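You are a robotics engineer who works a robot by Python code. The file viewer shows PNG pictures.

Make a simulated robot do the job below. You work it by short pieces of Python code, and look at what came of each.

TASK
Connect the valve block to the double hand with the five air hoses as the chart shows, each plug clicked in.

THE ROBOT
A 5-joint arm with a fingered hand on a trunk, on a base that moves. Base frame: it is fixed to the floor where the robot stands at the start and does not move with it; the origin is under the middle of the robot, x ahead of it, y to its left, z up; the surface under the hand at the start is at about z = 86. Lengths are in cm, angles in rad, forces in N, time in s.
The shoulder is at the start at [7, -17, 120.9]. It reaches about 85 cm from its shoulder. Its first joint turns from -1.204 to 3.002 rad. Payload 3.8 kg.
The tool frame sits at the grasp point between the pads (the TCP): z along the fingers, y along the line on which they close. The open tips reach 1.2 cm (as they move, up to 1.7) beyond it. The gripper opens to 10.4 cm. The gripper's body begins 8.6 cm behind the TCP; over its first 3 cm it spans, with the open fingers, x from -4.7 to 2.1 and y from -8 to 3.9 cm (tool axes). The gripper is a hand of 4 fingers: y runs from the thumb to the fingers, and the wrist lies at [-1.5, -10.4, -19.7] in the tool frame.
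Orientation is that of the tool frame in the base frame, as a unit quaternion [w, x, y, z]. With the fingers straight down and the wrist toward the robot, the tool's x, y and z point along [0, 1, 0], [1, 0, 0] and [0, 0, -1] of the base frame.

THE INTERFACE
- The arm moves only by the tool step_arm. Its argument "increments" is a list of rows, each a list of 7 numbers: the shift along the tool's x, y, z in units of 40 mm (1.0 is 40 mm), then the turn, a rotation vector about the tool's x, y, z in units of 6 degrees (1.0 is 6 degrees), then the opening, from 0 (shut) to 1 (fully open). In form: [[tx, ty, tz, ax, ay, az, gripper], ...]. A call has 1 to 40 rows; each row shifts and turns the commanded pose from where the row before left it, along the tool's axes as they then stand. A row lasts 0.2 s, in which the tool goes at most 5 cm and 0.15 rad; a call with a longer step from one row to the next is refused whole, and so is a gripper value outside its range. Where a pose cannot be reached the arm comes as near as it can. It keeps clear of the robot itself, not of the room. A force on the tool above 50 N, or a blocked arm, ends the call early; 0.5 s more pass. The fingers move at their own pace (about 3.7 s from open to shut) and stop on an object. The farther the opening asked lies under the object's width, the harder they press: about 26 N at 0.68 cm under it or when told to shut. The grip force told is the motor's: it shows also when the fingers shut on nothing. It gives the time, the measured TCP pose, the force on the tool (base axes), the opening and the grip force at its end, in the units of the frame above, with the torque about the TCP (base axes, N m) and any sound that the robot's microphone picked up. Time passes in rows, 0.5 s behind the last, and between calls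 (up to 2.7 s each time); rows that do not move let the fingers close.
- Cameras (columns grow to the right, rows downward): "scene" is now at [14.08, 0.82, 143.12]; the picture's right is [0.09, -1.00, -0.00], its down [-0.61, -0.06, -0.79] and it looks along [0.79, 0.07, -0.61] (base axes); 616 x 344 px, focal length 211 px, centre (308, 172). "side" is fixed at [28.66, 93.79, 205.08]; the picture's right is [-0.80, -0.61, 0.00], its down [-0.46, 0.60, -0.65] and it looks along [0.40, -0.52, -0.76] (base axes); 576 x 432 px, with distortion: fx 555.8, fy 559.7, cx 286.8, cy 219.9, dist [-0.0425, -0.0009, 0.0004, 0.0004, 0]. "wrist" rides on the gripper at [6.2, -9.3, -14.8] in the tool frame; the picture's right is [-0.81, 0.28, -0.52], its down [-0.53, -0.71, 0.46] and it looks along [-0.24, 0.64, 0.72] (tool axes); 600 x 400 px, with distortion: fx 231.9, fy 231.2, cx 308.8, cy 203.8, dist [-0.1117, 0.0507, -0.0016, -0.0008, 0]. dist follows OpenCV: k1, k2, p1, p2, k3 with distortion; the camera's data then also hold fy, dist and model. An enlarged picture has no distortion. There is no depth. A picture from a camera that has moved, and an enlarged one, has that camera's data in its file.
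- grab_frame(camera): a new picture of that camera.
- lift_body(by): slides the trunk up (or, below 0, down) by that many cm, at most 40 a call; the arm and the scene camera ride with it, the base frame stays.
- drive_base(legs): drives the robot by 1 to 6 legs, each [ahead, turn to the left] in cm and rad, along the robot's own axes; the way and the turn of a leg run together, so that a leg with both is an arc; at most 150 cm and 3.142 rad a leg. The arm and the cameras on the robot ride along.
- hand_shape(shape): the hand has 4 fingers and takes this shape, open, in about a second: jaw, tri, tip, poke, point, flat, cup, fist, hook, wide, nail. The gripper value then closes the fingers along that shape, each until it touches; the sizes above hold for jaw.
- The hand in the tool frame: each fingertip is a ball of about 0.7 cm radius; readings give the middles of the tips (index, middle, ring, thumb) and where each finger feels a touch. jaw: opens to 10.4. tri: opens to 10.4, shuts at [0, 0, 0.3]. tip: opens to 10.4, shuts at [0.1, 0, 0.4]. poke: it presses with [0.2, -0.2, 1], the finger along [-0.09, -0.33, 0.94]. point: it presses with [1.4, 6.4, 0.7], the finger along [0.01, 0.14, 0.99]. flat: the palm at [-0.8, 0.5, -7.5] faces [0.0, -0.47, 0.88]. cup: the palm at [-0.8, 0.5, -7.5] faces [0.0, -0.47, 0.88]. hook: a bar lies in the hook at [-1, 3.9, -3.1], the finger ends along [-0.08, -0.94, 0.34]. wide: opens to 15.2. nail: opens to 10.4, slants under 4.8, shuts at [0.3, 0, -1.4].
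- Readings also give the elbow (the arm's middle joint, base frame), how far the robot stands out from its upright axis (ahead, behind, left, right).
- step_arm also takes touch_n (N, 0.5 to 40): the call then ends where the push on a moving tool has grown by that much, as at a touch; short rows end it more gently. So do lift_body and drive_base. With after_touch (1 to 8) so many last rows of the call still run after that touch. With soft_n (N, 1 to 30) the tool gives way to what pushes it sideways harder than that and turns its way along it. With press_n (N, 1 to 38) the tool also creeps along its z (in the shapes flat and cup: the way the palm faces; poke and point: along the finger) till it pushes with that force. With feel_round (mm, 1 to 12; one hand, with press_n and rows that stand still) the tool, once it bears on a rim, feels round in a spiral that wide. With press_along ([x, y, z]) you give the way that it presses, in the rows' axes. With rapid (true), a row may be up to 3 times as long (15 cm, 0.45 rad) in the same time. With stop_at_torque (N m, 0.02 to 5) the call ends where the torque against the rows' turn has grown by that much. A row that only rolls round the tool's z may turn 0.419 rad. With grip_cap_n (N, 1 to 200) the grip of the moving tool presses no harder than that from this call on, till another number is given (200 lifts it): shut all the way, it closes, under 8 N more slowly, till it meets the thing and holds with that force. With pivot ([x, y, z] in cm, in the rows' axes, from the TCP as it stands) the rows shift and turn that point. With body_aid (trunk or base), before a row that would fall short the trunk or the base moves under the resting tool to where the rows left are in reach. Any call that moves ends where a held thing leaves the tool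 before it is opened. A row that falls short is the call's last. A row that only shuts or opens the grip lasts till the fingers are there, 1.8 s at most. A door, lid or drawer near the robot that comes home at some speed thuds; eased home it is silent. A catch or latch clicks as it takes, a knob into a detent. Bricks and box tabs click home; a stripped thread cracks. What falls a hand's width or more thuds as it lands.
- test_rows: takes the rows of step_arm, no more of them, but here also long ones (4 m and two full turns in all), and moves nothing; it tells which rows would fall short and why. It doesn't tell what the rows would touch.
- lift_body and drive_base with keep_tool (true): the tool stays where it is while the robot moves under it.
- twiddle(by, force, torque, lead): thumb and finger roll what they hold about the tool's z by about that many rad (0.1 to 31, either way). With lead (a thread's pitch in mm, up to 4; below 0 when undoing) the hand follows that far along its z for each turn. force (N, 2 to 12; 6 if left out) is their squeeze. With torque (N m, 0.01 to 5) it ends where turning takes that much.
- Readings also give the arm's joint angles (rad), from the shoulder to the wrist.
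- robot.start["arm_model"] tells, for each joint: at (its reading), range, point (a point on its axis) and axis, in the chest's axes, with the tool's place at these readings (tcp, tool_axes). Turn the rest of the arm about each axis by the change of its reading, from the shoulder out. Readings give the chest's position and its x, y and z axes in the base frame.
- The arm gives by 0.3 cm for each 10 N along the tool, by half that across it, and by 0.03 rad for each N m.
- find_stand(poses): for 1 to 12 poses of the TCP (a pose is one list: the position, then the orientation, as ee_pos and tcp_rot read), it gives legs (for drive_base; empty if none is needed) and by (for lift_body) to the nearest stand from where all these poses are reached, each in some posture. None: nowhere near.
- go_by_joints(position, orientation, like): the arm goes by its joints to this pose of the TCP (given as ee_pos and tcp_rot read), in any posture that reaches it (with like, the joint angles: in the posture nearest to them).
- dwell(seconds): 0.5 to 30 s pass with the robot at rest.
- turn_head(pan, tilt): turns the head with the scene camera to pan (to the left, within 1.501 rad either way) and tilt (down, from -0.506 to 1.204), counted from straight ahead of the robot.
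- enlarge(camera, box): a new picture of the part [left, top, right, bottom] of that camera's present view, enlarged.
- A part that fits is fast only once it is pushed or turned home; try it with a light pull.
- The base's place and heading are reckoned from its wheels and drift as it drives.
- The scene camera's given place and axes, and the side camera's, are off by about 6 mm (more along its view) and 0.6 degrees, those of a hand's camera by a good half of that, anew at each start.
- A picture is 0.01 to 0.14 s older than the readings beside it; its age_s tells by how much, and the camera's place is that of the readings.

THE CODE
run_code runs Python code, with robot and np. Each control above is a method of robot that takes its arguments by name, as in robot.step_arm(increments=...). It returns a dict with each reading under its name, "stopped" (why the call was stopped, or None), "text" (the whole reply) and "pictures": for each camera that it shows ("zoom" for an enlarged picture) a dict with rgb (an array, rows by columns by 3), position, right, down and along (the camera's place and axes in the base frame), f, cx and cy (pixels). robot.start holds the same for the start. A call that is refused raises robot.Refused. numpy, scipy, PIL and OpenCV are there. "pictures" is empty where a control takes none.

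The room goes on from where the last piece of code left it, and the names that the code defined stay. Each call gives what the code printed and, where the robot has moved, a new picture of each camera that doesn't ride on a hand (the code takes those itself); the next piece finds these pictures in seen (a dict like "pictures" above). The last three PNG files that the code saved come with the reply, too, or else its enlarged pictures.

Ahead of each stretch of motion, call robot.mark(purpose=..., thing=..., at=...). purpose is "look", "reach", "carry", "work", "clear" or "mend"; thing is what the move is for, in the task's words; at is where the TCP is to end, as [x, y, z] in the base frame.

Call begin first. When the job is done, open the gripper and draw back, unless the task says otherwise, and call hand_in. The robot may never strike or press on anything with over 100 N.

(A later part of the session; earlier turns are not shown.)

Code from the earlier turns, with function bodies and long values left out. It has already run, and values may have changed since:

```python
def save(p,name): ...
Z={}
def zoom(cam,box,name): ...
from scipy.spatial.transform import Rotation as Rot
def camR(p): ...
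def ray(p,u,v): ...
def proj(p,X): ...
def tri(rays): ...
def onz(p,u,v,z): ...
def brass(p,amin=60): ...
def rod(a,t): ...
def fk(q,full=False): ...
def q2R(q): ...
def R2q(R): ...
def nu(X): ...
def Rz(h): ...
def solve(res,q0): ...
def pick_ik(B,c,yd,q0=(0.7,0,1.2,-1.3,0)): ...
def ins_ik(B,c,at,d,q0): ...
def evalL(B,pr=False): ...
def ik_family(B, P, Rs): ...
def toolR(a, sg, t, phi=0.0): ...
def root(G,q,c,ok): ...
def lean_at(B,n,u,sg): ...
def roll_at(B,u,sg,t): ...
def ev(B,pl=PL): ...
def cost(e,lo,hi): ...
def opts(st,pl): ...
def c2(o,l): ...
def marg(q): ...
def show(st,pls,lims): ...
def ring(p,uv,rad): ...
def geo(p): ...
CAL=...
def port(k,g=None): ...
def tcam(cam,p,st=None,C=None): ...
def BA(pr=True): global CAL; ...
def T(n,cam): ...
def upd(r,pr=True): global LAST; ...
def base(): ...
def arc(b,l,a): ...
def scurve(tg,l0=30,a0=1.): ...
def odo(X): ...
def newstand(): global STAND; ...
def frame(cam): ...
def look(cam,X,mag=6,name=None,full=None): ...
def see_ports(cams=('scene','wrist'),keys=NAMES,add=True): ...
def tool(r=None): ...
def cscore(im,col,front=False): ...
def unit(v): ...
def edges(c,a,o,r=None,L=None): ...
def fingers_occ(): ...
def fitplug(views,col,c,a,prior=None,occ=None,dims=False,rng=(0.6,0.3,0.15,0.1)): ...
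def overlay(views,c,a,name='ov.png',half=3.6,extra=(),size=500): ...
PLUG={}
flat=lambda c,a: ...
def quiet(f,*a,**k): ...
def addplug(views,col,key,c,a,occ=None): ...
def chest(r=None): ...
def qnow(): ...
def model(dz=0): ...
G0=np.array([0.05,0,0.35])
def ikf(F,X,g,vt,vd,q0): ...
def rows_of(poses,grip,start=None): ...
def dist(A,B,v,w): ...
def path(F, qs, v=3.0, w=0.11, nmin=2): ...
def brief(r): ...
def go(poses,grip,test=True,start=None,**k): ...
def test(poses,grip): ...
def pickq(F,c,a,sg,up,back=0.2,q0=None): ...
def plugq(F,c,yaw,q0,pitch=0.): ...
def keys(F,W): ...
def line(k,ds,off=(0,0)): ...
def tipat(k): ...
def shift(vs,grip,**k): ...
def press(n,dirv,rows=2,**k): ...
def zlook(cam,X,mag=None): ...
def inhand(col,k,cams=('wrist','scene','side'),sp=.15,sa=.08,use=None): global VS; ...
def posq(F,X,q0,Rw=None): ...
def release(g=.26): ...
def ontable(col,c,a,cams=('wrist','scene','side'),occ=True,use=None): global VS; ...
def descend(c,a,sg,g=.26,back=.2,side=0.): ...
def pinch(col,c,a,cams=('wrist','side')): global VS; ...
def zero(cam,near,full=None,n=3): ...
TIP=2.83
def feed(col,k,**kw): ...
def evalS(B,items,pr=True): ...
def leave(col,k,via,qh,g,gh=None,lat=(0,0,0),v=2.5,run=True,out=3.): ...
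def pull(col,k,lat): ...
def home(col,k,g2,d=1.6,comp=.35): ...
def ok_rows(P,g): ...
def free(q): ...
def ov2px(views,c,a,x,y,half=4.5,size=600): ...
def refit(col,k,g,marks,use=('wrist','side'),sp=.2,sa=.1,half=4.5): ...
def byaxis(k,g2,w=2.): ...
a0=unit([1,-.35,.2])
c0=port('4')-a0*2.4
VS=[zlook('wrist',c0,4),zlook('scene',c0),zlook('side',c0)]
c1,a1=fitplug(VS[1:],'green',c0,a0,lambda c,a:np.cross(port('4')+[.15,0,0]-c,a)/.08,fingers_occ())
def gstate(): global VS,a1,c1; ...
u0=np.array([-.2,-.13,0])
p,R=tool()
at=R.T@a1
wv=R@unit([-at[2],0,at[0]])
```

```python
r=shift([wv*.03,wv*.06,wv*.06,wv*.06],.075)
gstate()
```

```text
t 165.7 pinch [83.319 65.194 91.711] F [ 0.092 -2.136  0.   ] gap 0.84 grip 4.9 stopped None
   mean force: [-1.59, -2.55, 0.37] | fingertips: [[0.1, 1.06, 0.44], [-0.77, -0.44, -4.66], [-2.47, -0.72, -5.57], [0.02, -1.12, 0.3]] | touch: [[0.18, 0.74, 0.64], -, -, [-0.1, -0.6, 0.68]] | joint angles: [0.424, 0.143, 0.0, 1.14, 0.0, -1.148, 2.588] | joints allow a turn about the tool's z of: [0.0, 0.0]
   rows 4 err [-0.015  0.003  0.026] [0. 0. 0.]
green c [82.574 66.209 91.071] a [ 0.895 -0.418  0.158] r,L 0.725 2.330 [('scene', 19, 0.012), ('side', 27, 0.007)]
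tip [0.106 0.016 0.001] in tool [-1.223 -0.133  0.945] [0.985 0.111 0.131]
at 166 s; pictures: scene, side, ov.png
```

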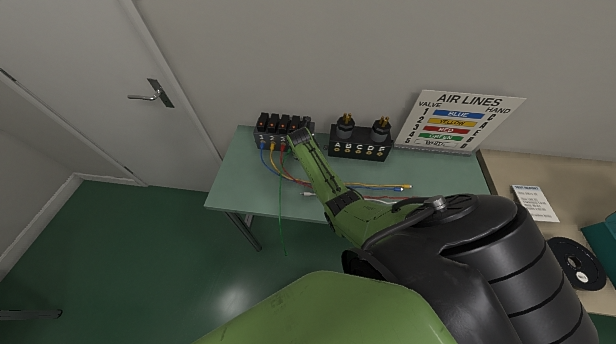

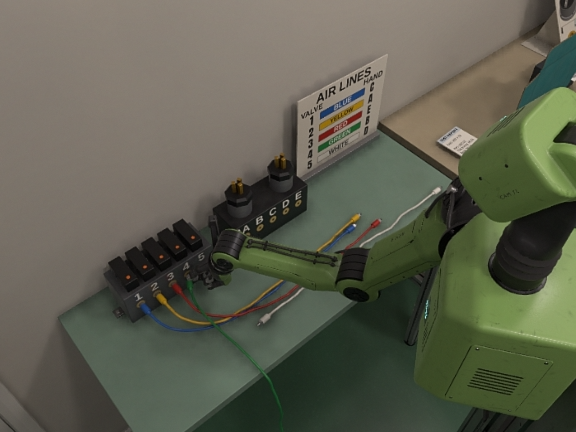

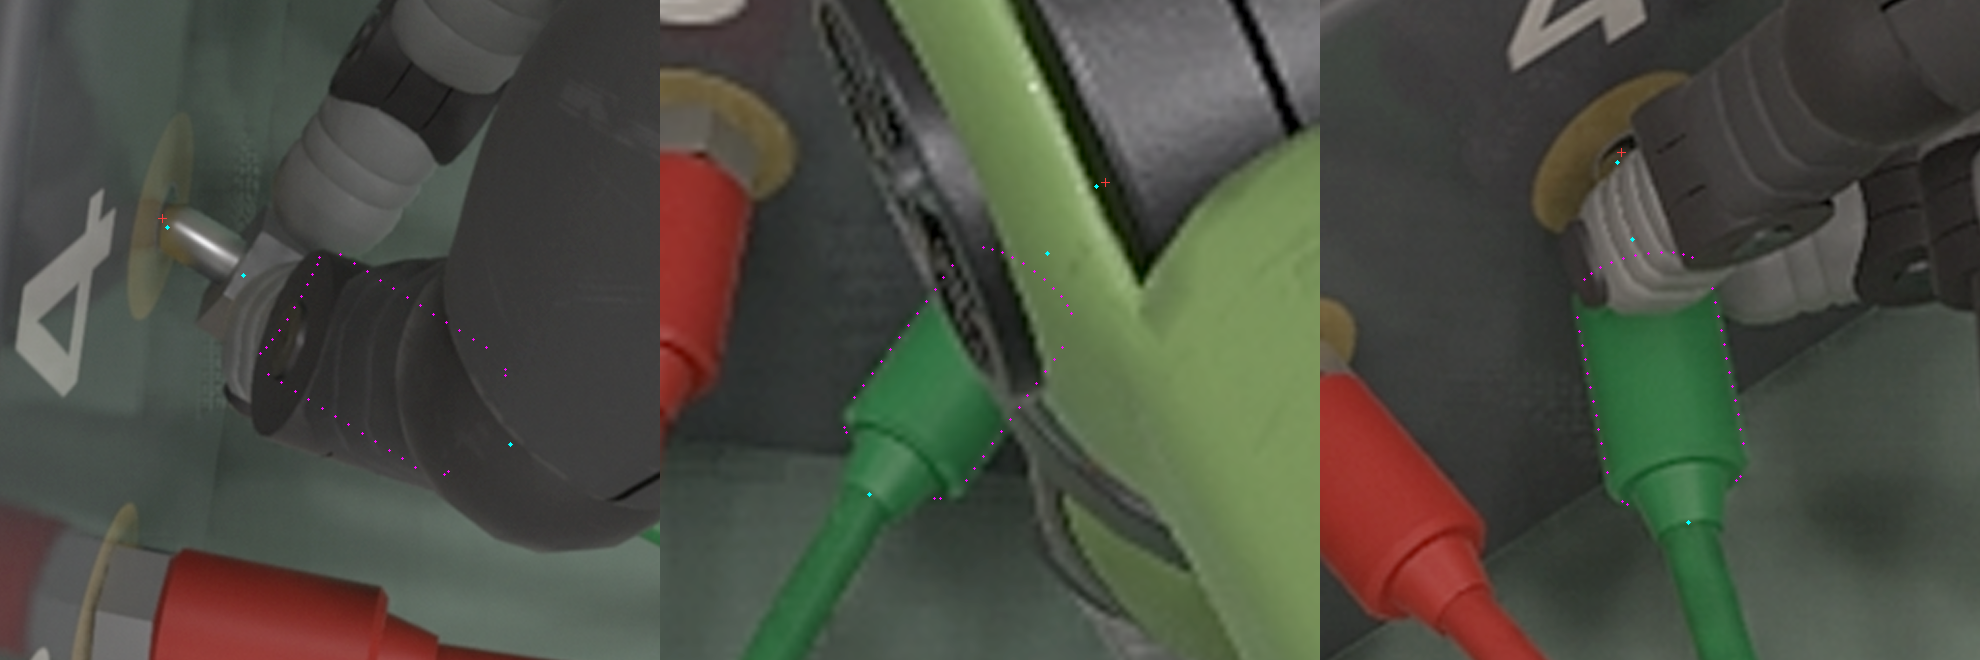

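```python
r=shift([wv*.04,wv*.08,wv*.08,wv*.08],.125)
gstate()
```

```text
t 167.7 pinch [83.324 65.258 91.731] F [-0.956 -0.739  0.1  ] gap 1.45 grip 0.1 stopped None
   mean force: [-1.62, -1.91, 0.66] | fingertips: [[0.16, 1.35, 0.36], [-0.87, -0.24, -5.31], [-2.53, -0.66, -6.24], [0.03, -1.07, 0.19]] | touch: [[0.05, 0.75, 0.64], -, -, [-0.11, -0.56, 0.5]] | joint angles: [0.429, 0.141, 0.0, 1.131, 0.0, -1.145, 2.588] | joints allow a turn about the tool's z of: [0.0, 0.0]
   rows 4 err [-0.029  0.009  0.067] [ 0.002 -0.001  0.002]
green c [82.568 66.186 91.13 ] a [ 0.901 -0.413  0.134] r,L 0.725 2.330 [('scene', 19, 0.01), ('side', 27, 0.005)]
tip [ 0.117  0.006 -0.01 ] in tool [-1.183 -0.105  0.864] [0.98  0.128 0.149]
at 169 s; pictures: scene, side, ov.png
```

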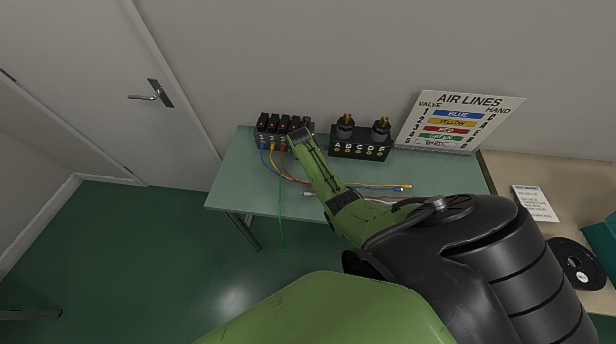

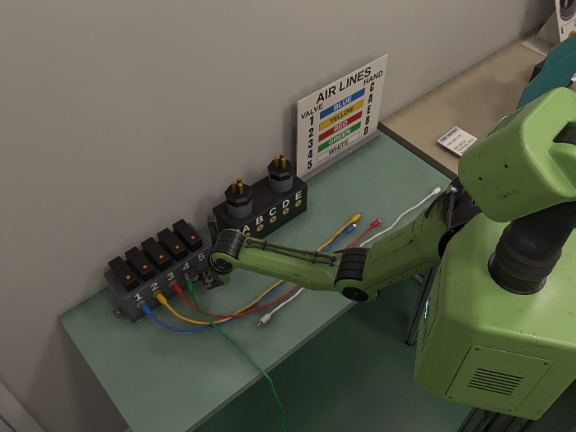

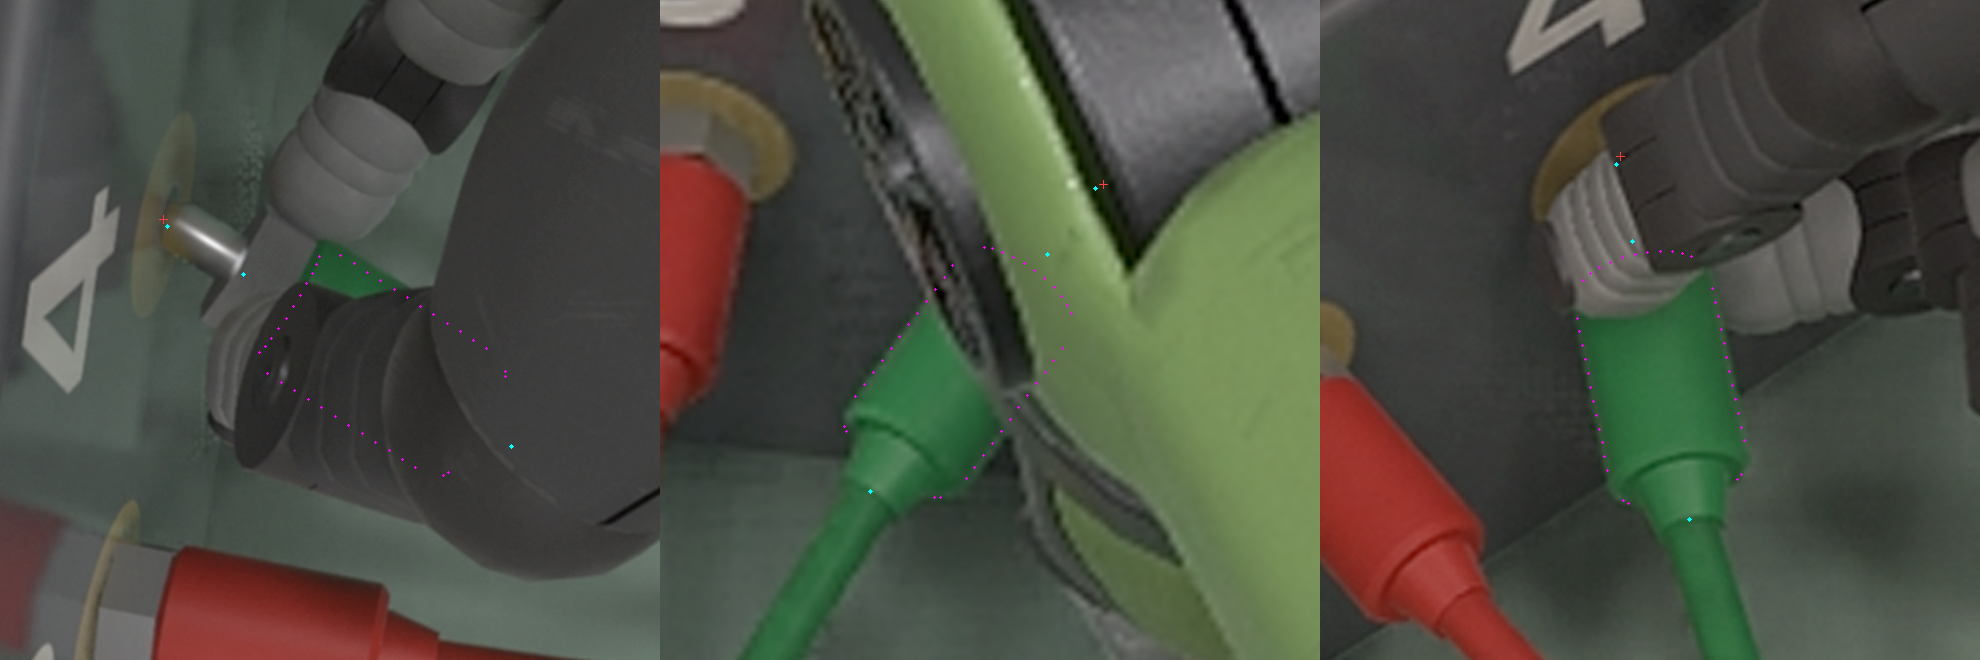

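```python
r=shift([wv*.06,wv*.1,wv*.1,wv*.1],[.125,.125,0,0],grip_cap_n=7)
gstate()
```

```text
t 170.4 pinch [83.352 65.317 91.722] F [-1.695 -3.275  1.2  ] gap 1.21 grip 4.4 stopped None
   mean force: [-2.11, -1.9, 0.76] | fingertips: [[0.09, 1.15, 0.26], [-0.83, -0.28, -5.38], [-2.51, -0.63, -6.14], [-0.01, -0.82, 0.24]] | touch: [[0.1, 0.77, 0.62], -, -, [-0.13, -0.51, 0.63]] | joint angles: [0.433, 0.141, 0.0, 1.126, 0.0, -1.141, 2.588] | joints allow a turn about the tool's z of: [0.0, 0.0]
   rows 4 err [-0.015 -0.01   0.049] [ 0.001 -0.001  0.002]
green c [82.614 66.208 91.007] a [ 0.889 -0.42   0.18 ] r,L 0.725 2.330 [('scene', 19, 0.009), ('side', 27, 0.006)]
tip [ 0.131  0.007 -0.001] in tool [-1.186  0.005  0.916] [0.989 0.099 0.111]
at 170 s; pictures: scene, side, ov.png
```

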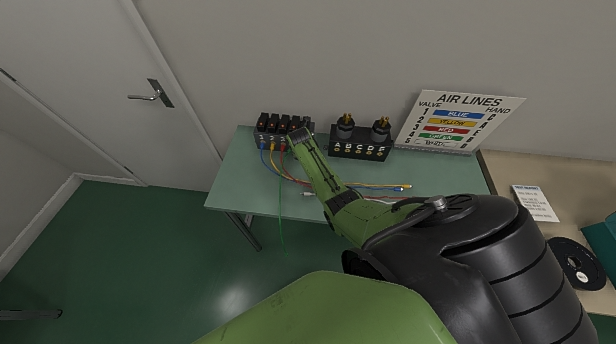

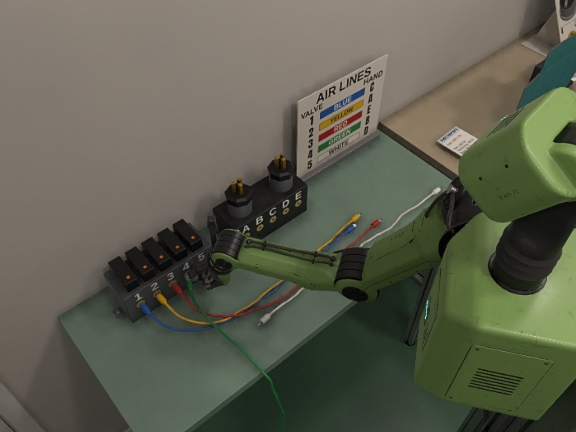

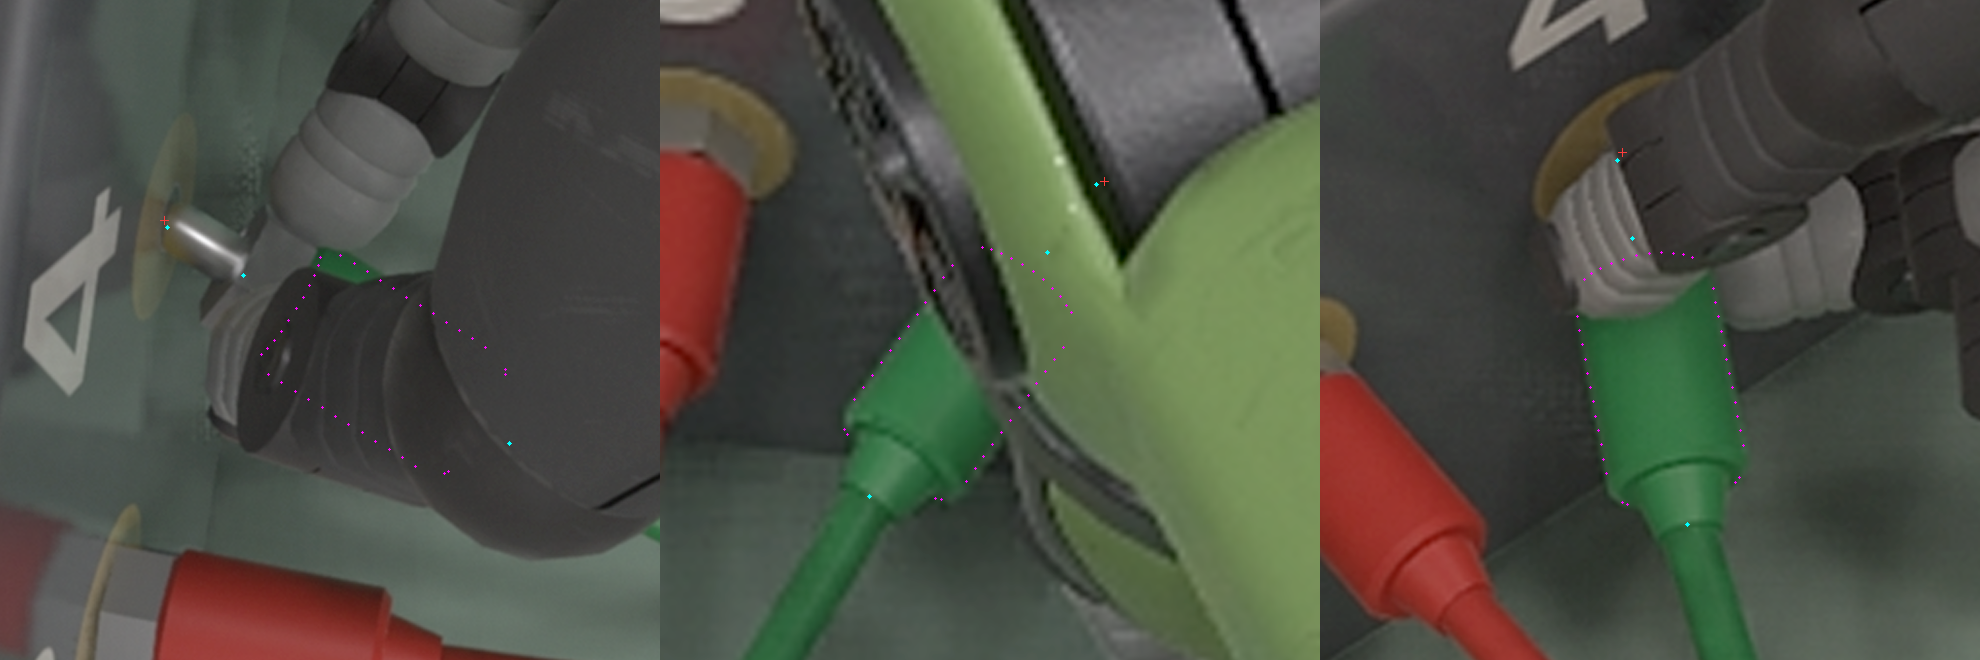

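```python
F=model();p,R=tool();gc,ga=R.T@(c1-p),R.T@a1;gp=gc+1.2*ga;av=unit([np.cos(.23),.07,np.sin(.23)]);q=qnow();P=[];tip0=c1+a1*TIP
for w in [.05,.15,.3,.45,.6,.75,.87,.96,1,1]:
    d=unit(a1*(1-w)+np.array([1.,0,0])*w)
    q,e=ikf(F,tip0+np.array([.28*w,-.22*min(1,1.5*w),.07*w])-d*(TIP-1.2),gp,unit(ga*(1-w*w)+av*w*w),d,q);P.append(F(q))
print(q,e,P[-1][0]+P[-1][1]@G0,P[-1][0]+P[-1][1]@[2.4,-3,-7.5]);assert ok_rows(P,0)
r=go(P,0.,touch_n=7)
c1,a1=port('4')-[2.5,0,0],unit([1,-.05,.02]);gstate()
```

```text
[ 0.626  0.164  0.908 -1.356  2.192] 1.502310204184497e-14 [83.661 64.485 92.215] [ 83.949  62.138 100.614]
every row is in reach
t 173.1 pinch [83.705 64.612 92.289] F [-0.767 -1.105  2.1  ] gap 0.02 grip 0.0 stopped None
   fingertips: [[0.15, 0.78, 0.41], [-0.76, -0.43, -5.07], [-2.51, -0.64, -5.84], [-0.02, -0.44, 0.31]] | touch: [[0.15, 0.37, 0.78], -, -, [0.07, 0.03, 0.63]] | joint angles: [0.621, 0.164, 0.0, 0.915, 0.0, -1.354, 2.192] | joints allow a turn about the tool's z of: [0.0, 0.0]
   rows 10 err [0.042 0.127 0.074] [ 0.001 -0.004 -0.003]
green c [82.328 65.48  91.027] a [ 0.969 -0.182  0.169] r,L 0.725 2.330 [('scene', 33, 0.012), ('side', 33, 0.012)]
tip [ 0.07  -0.046 -0.013] in tool [-1.644 -0.057  1.519] [ 0.993  0.115 -0.013]
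at 173 s; pictures: scene, side, ov.png
```

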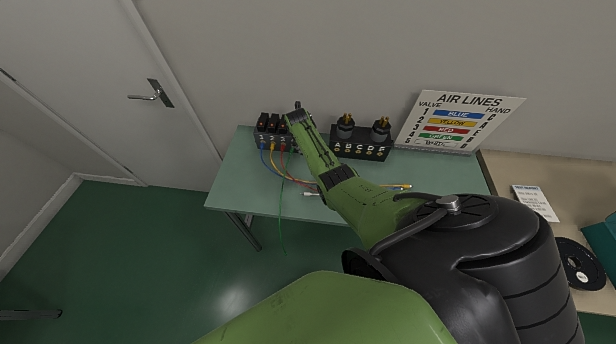

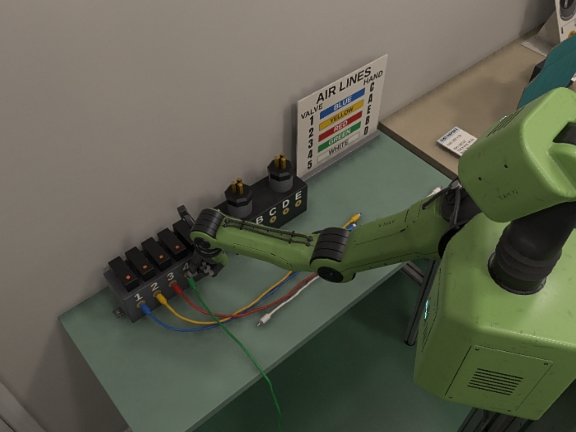

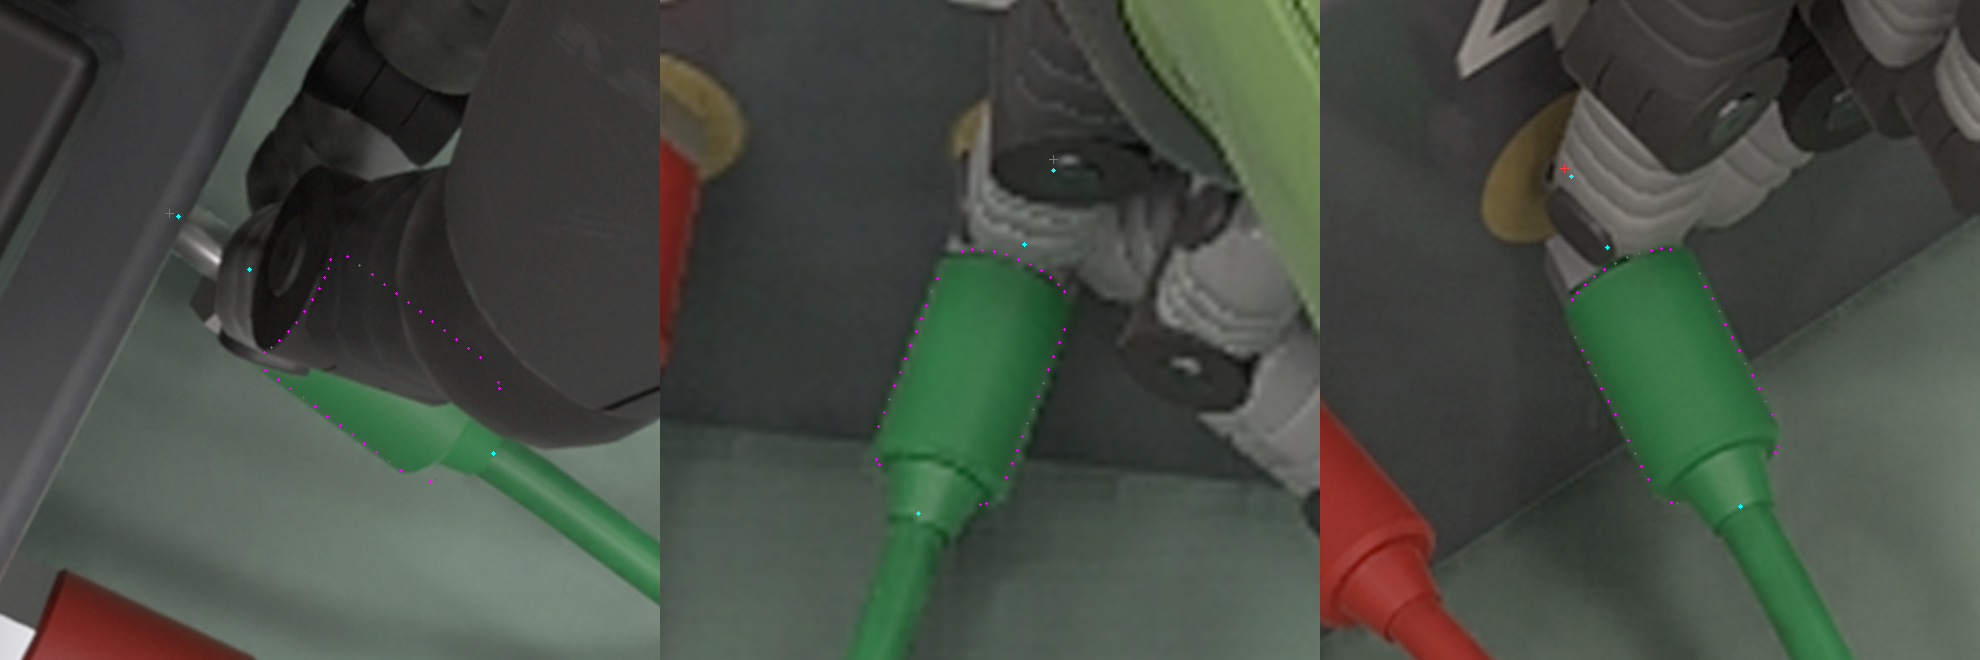

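```python
F=model();p,R=tool();t1=np.radians(33);av=np.array([np.cos(t1),0,np.sin(t1)]);gf=np.array([.3,0,.5]);cf=np.array([82.27,65.0,91.45])
X0=p+R@gf;a0=R.T@[1,0,0];q=qnow();P=[]
for w,wn,wl in [(.03,.03,0),(.15,.2,0),(.35,.5,0),(.6,.8,.15),(.8,.95,.45),(.95,1,.8),(1,1,1)]:
    q,e=ikf(F,X0+(cf-X0)*[wn,wl,wl],gf,unit(a0*(1-w)+av*w),np.array([1.,0,0]),q);P.append(F(q))
r=go(P,.22,grip_cap_n=200)
c1,a1=cf,unit([1,0,.03]);gstate()
```

```text
t 175.4 pinch [82.023 64.949 91.231] F [ 0.716 -0.859 -0.1  ] gap 2.33 grip 0.0 stopped None
   fingertips: [[0.0, 1.89, 0.34], [-0.88, -0.38, -4.69], [-2.55, -0.7, -5.46], [-0.01, -2.06, 0.28]] | joint angles: [0.36, 0.14, 0.0, 1.21, 0.0, -1.119, 2.578] | joints allow a turn about the tool's z of: [0.0, 0.0]
   rows 7 err [ 0.046 -0.059 -0.211] [-0.002  0.003  0.004]
green c [82.333 64.51  91.422] a [0.984 0.177 0.033] r,L 0.725 2.330 [('scene', 5, 0.025), ('side', 0, None)]
tip [ 0.117 -0.001 -0.001] in tool [0.561 0.129 0.129] [ 0.765 -0.138  0.629]
at 177 s; pictures: scene, side, ov.png
```

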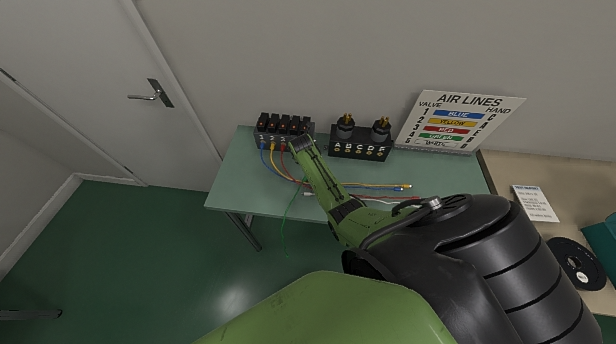

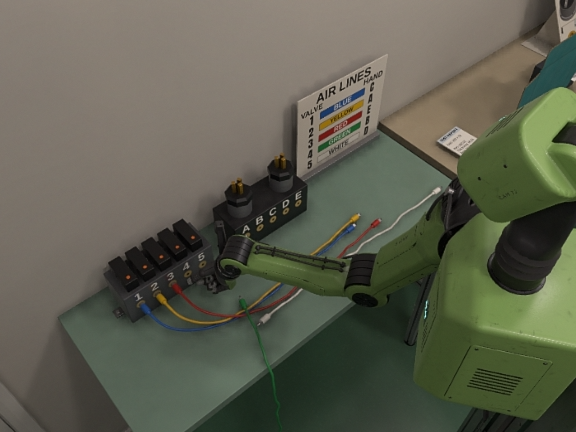

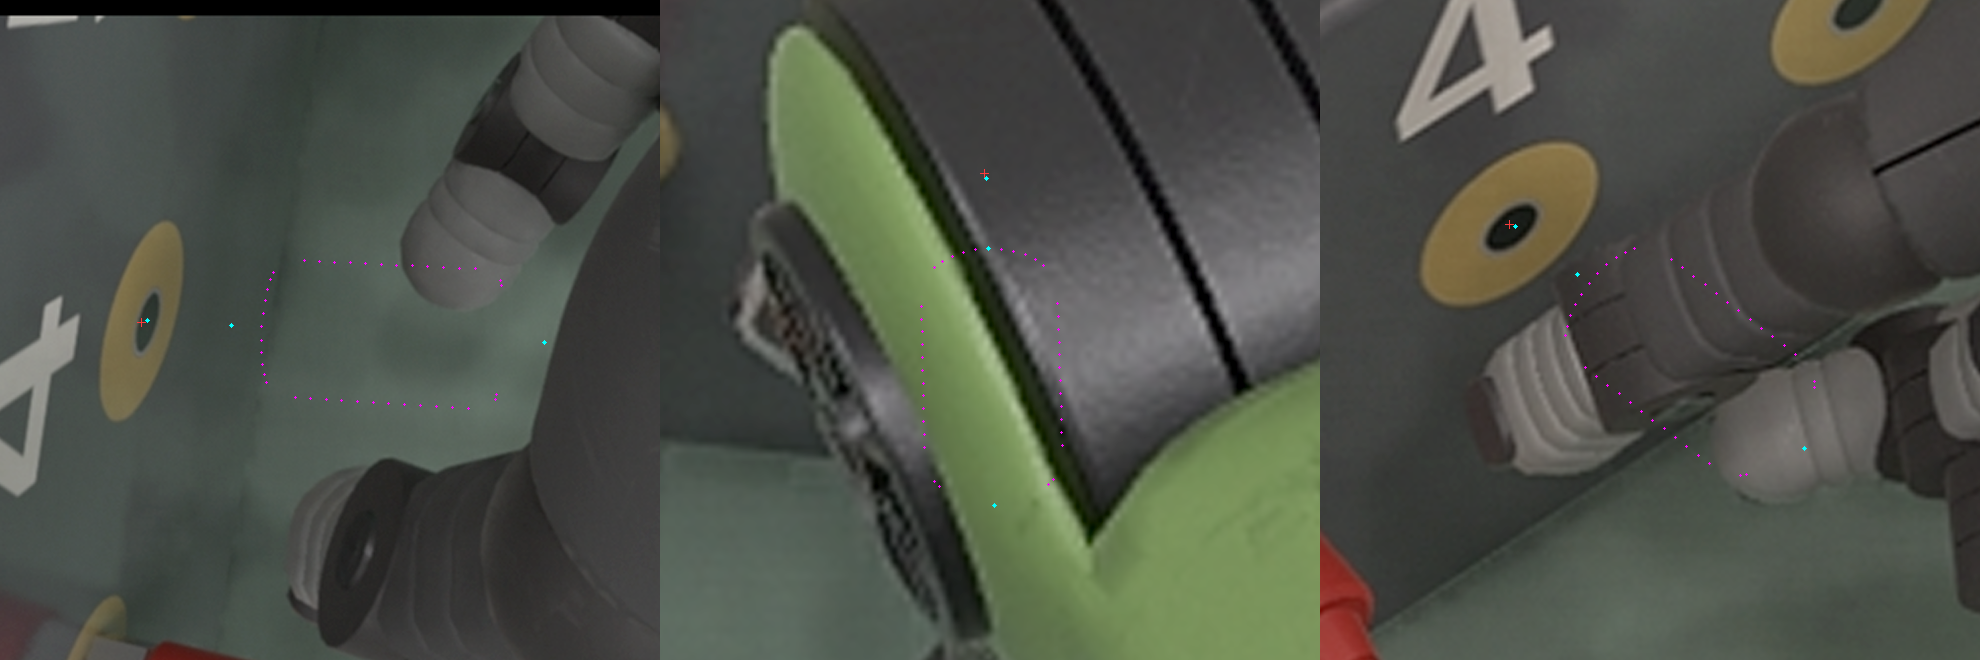

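```python
X,e=tri([ray(tcam('side',seen['side']),242,303),ray(tcam('scene',seen['scene']),302,180)]);print(X,e)
c0=onz(tcam('side',seen['side']),242,303,87.0);print(c0)
VS=[zlook(cam,c0) for cam in('wrist','scene','side')]
c1,a1=fitplug(VS[1:],'green',c0,[.92,-.38,0],lambda c,a:[(c[2]-87)/.3,(a[2]+.1)/.15]);overlay(VS[1:],c1,a1,half=7,size=800);
```

```text
[69.999 59.305 89.534] [0.512245495741647, 0.5122454957416448]
[71.962 58.325 87.   ]
  zero wrist [-0.054  0.209  0.012]
  zero scene [ 0.005 -0.003  0.005]
  zero side [0.007 0.005 0.001]
green c [71.27  58.437 87.495] a [ 0.953 -0.297 -0.052] r,L 0.724 2.330 [('scene', 32, 0.03), ('side', 39, 0.016)]
at 177 s; pictures: ov.png
```

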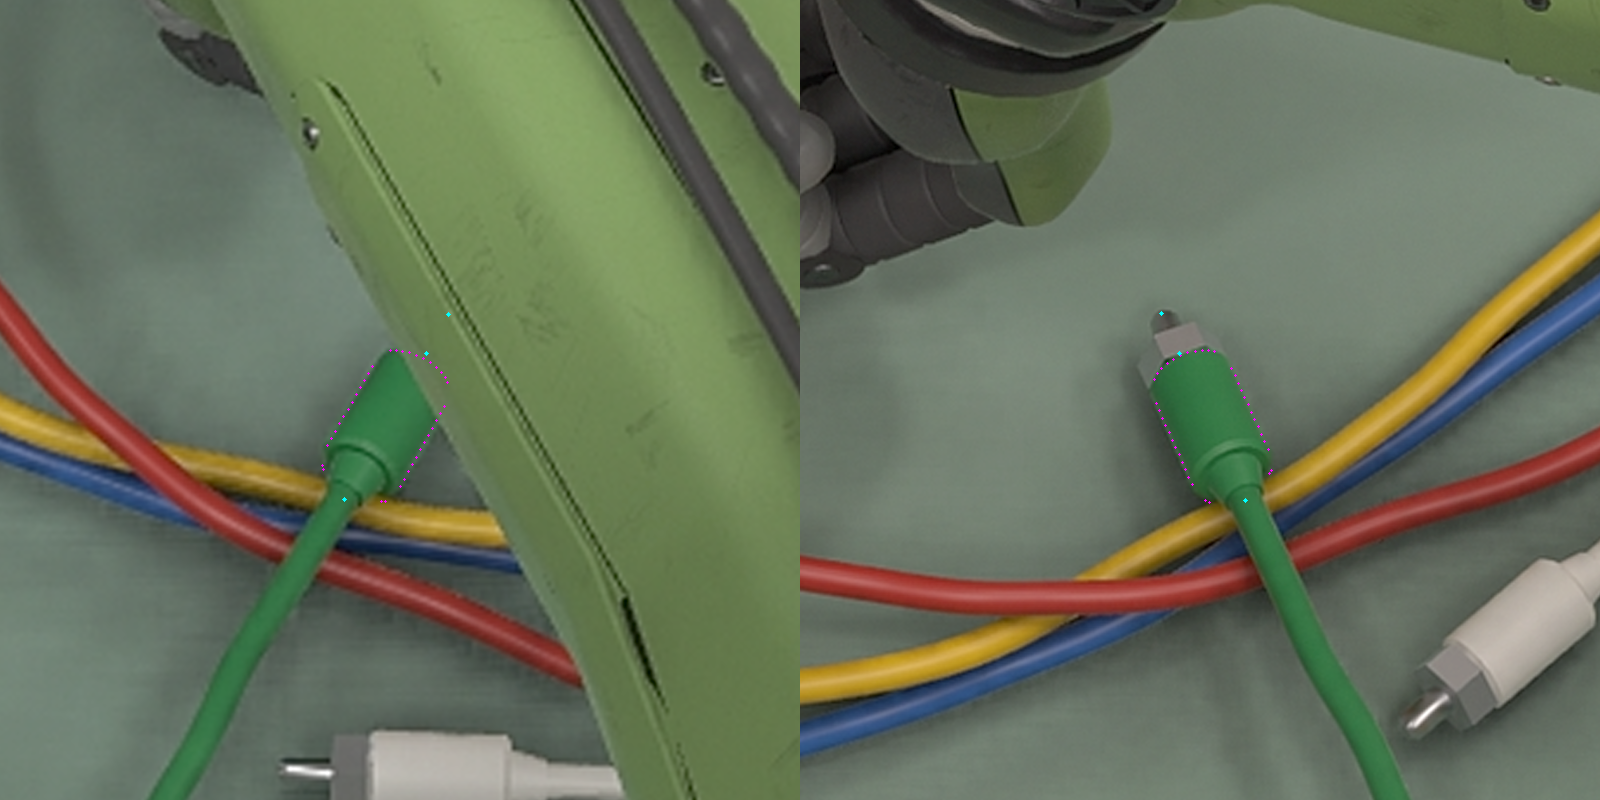

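```python
GC,GA=c1,a1
def family(B,c,a,sg,q0,ts=(0,10,20,30,40)):
    o=[]
    for t in ts:
        t=np.radians(t);q,e,R=ins_ik(B,c,np.array([sg*np.cos(t),0,np.sin(t)]),a,q0)
        o.append('%d:%s'%(round(np.degrees(t)),'%.0f(m%.2f)'%(np.degrees(np.arcsin(-R[2,1])),marg(q)) if e<.05 else '-'))
    return ' '.join(o)
b=base();print(b)
for h in(.62,.8,.95,1.1,1.25):
  for z in(142.9,136):
    print(h,z,family((b[0],b[1],h,z),GC,GA,1,(.3,.3,1.4,-1.5,2.3)),'| port4',family((b[0],b[1],h,z),port('4')-[1.3,0,0],np.array([1.,0,0]),1,(.5,.3,1.,-1.5,2.3),(10,20,30)))
for z in(20,25,30,35,40): print(z,onz(Z['bs'],205,240,z),onz(Z['bs'],422,213,z))
sc=tcam('scene',frame('scene'))
for z in(35,40,45,50): print(onz(sc,283,253,z))
zoom('scene',[235,205,338,263],'hang');zoom('side',[210,300,386,432],'hang2');
```

```text
[15.912 48.976  0.622]
0.62 142.9 0:23(m0.25) 10:32(m0.38) 20:44(m0.28) 30:59(m0.07) 40:- | port4 10:35(m0.55) 20:40(m0.55) 30:48(m0.49)
0.62 136 0:23(m0.00) 10:31(m0.13) 20:42(m0.29) 30:57(m0.08) 40:- | port4 10:34(m0.39) 20:39(m0.48) 30:47(m0.50)
0.8 142.9 0:10(m0.12) 10:19(m0.21) 20:31(m0.16) 30:- 40:- | port4 10:26(m0.53) 20:32(m0.56) 30:40(m0.37)
0.8 136 0:- 10:- 20:28(m0.12) 30:- 40:- | port4 10:25(m0.27) 20:30(m0.35) 30:37(m0.39)
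0.95 142.9 0:-1(m0.05) 10:6(m0.09) 20:17(m0.12) 30:- 40:- | port4 10:18(m0.43) 20:23(m0.49) 30:31(m0.28)
0.95 136 0:- 10:- 20:- 30:- 40:- | port4 10:16(m0.18) 20:20(m0.24) 30:28(m0.32)
1.1 142.9 0:-12(m0.05) 10:-7(m0.01) 20:2(m0.07) 30:- 40:- | port4 10:9(m0.36) 20:13(m0.39) 30:21(m0.22)
1.1 136 0:- 10:- 20:- 30:- 40:- | port4 10:6(m0.10) 20:10(m0.15) 30:16(m0.24)
1.25 142.9 0:-20(m0.17) 10:-19(m0.01) 20:- 30:- 40:- | port4 10:-1(m0.32) 20:2(m0.32) 30:9(m0.18)
1.25 136 0:- 10:- 20:- 30:- 40:- | port4 10:-5(m0.05) 20:-2(m0.08) 30:3(m0.14)
20 [ 23.65  -13.287  20.   ] [  8.875 -27.806  20.   ]
25 [ 23.785 -10.394  25.   ] [  9.41  -24.521  25.   ]
30 [23.921 -7.502 30.   ] [  9.944 -21.236  30.   ]
35 [24.056 -4.609 35.   ] [ 10.479 -17.951  35.   ]
40 [24.191 -1.716 40.   ] [ 11.013 -14.666  40.   ]
[52.061 68.697 35.   ]
[51.078 68.047 40.   ]
[50.094 67.397 45.   ]
[49.111 66.746 50.   ]
hang 5.93 times; it has an f, cx and cy of its own (344, 616, 3) 1253.1 435.5 -195.7
hang2 3.25 times; it has an f, cx and cy of its own (435, 576, 3) 1806.2 251.3 -256.4
at 177 s; pictures: hang.png, hang2.png
```

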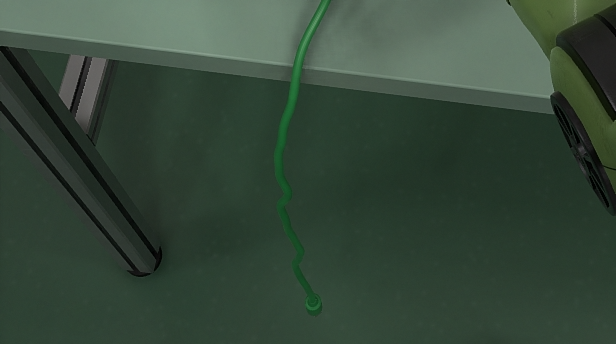

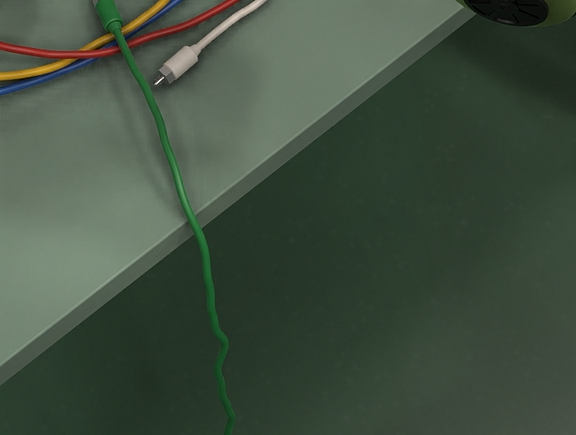

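```python
for h in(.85,.9,.95,1.0):
    for z in (142.9,):
        print(h,z,family((b[0],b[1],h,z),GC,GA,1,(.3,.3,1.4,-1.5,2.3),(15,20,23)));evalS((b[0],b[1],h,z),[('white',*PLUG['white'],1,'5')])
```

```text
0.85 142.9 15:20(m0.24) 20:27(m0.14) 23:31(m0.07)
   whi [-0.4   0.46  1.78 -0.73  1.22] 0.0 lean 21 | [ 0.39  0.4   1.15 -1.5   2.46] 0.0 roll 25
0.9 142.9 15:16(m0.19) 20:22(m0.13) 23:27(m0.06)
   whi [-0.51  0.55  1.69 -0.37  1.51] 0.03 lean 35 | [ 0.19  0.46  1.34 -1.32  2.79] 0.0 roll 34
0.95 142.9 15:11(m0.14) 20:17(m0.12) 23:22(m0.05)
   whi [-0.52  0.59  1.77 -0.61  1.48] 0.65 lean 25 | [ 0.28  0.49  1.22 -1.51  2.59] 0.0 roll 21
1.0 142.9 15:7(m0.09) 20:12(m0.11) 23:17(m0.04)
   whi [-0.54  0.63  1.81 -0.76  1.48] 1.08 lean 18 | [ 0.35  0.52  1.11 -1.61  2.48] 0.0 roll 14
at 177 s; pictures: none, as the robot has not moved
```

```python
robot.mark(purpose='mend',thing='pick up the fallen green plug',at=odo(GC))
dh=0.305;F=model()
def Frot(q):
    p,R=F(q);o=np.array([b[0],b[1],0]);return o+Rz(dh-.006)@(p-o),Rz(dh-.006)@R
t1=np.radians(20);av=np.array([np.cos(t1),0,np.sin(t1)]);gf=np.array([0.0,0,.38])
qh,e=ikf(Frot,GC+[0,-1.3,5.5],gf,av,GA,np.array([.1,.45,1.5,-1.5,2.8]));print(qh,e,F(qh)[0])
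q1=posq(F,np.array([79.5,61.5,94.]),qnow());P=path(F,[q1,qh],v=3,w=.12);assert ok_rows(P,.22)
go(P,.22)
r=upd(robot.drive_base(legs=[[0,dh]]),False);brief(r);newstand()
see_ports(('scene','wrist'),keys='45ABCDE');BA(False);print(base(),CAL['g'])
VS=[zlook(cam,GC) for cam in('wrist','scene','side')]
c1,a1=fitplug(VS,'green',GC,GA,lambda c,a:np.r_[(c-GC)/.2,(a-GA)/.1],fingers_occ());overlay(VS,c1,a1,half=5,size=600);
```

```text
[ 0.135  0.391  1.595 -2.007  2.832] 0.06892030568488208 [71.082 40.463 93.315]
every row is in reach
t 179.8 pinch [71.176 40.406 93.132] F [ 0.269  0.166 -0.1  ] gap 2.33 grip 0.0 stopped None
   fingertips: [[0.0, 1.89, 0.34], [-0.88, -0.38, -4.69], [-2.55, -0.7, -5.46], [-0.01, -2.06, 0.28]] | joint angles: [0.133, 0.389, 0.0, 1.6, 0.0, -2.009, 2.84] | joints allow a turn about the tool's z of: [0.0, 0.0]
   rows 12 err [-0.079 -0.038  0.125] [-0.    -0.003 -0.004]
t 181.5 pinch [71.213 57.542 93.102] F [-1.088  0.258  0.7  ] gap 2.33 grip 0.0 stopped None
   fingertips: [[0.0, 1.89, 0.34], [-0.88, -0.38, -4.69], [-2.55, -0.7, -5.46], [-0.01, -2.06, 0.28]] | joint angles: [0.133, 0.389, 0.0, 1.602, 0.0, -2.009, 2.84]
scene [('A', [-0.05, 0.01]), ('B', [-0.04, 0.01]), ('C', [-0.04, 0.02]), ('D', [-0.04, 0.02]), ('E', [-0.05, 0.03])]
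wrist [('4', [-0.09, -0.09]), ('5', [-0.06, -0.1]), ('A', [0.0, -0.07]), ('B', [0.02, -0.06]), ('C', [0.03, -0.04]), ('D', [0.05, -0.02]), ('E', [0.06, 0.01])]
[15.271 48.804  0.933] [91.521  4.499 14.021 86.691]
  zero wrist [ 0.001  0.025 -0.004]
  zero scene [ 0.008 -0.014  0.011]
  zero side [ 0.008  0.011 -0.001]
green c [71.37 58.35 87.34] a [ 0.943 -0.323 -0.086] r,L 0.725 2.330 [('wrist', 19, 0.009), ('scene', 8, 0.023), ('side', 39, 0.026)]
at 182 s; pictures: scene, side, ov.png
```

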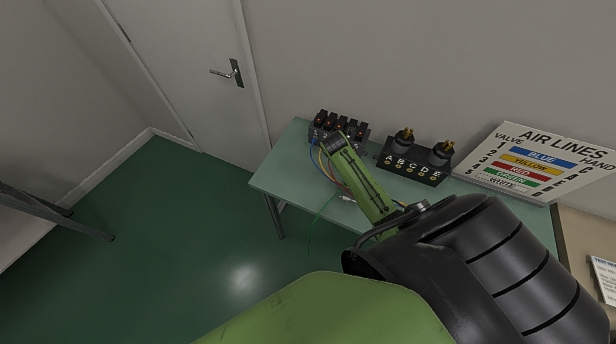

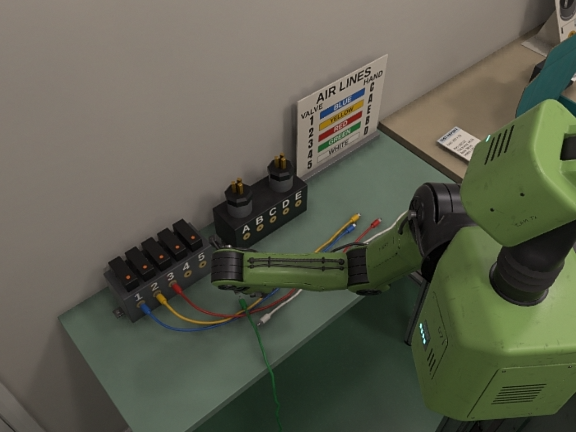

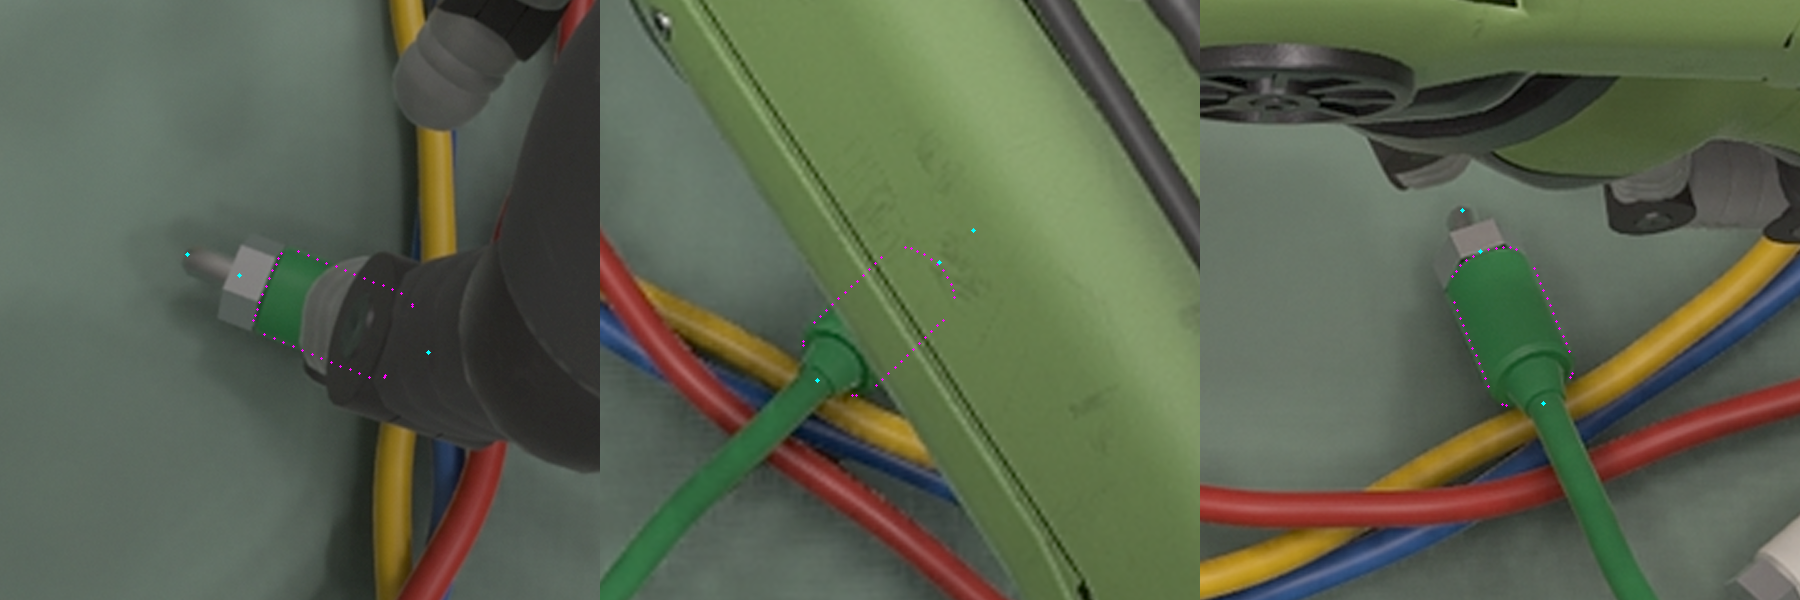

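```python
GC,GA=c1,a1;F=model();t1=np.radians(22);av=np.array([np.cos(t1),0,np.sin(t1)]);gf=np.array([.12,0,.40])
qg,e=ikf(F,GC,gf,av,GA,qnow());Rg=F(qg)[1];wv=Rg@[-av[2],0,av[0]];print(qg,e,np.degrees(np.arcsin(-Rg[2,1])))
P=[];q=qnow();p,R=tool()
for i,h in enumerate((5.4,4.6,3.7,2.8,2.0,1.4,.9,.55,.3,.12,0)):
    q,e=ikf(F,GC-wv*h,gf,av,GA,q);P.append(F(q))
P[0]=(P[0][0],R@Rot.from_rotvec(Rot.from_matrix(R.T@P[1][1]).as_rotvec()/2).as_matrix())
assert ok_rows(P,.21);go(P,.21,touch_n=3)
p,R=tool();VS=[zlook(cam,GC) for cam in('wrist','side')]
c1,a1=fitplug(VS,'green',GC,GA,lambda c,a:np.r_[(c-GC)/.1,(a-GA)/.05],fingers_occ());overlay(VS,c1,a1,half=4,size=600);print(R.T@(c1-p),R.T@a1)
```

```text
[ 0.141  0.343  1.411 -1.798  2.911] 3.219421847685028e-14 18.540419655941978
every row is in reach
t 185.3 pinch [71.226 58.224 87.585] F [1.019 0.039 1.7  ] gap 2.21 grip 0.0 stopped stopped in row 11: the force on the tool changed by as much as was asked; the commanded pose now lies on the row's line, as far along as the tool got
   fingertips: [[-0.02, 1.63, 0.46], [-0.82, -0.4, -4.67], [-2.55, -0.7, -5.46], [0.06, -1.97, 0.37]] | joint angles: [0.14, 0.346, 0.0, 1.415, 0.0, -1.806, 2.906] | joints allow a turn about the tool's z of: [0.0, 0.0] | stopped in row 11: the force on the tool changed by as much as was asked; the commanded pose now lies on the row's line, as far along as the tool got
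   rows 11 err [-0.064 -0.146  0.219] [-0.005  0.003  0.003]
  zero wrist [0.111 0.05  0.002]
  zero side [0.011 0.011 0.001]
green c [71.348 58.273 87.143] a [ 0.946 -0.303 -0.113] r,L 0.725 2.330 [('wrist', 27, 0.006), ('side', 4, 0.075)]
[0.014 0.054 0.806] [ 0.915 -0.009  0.402]
at 185 s; pictures: scene, side, ov.png
```

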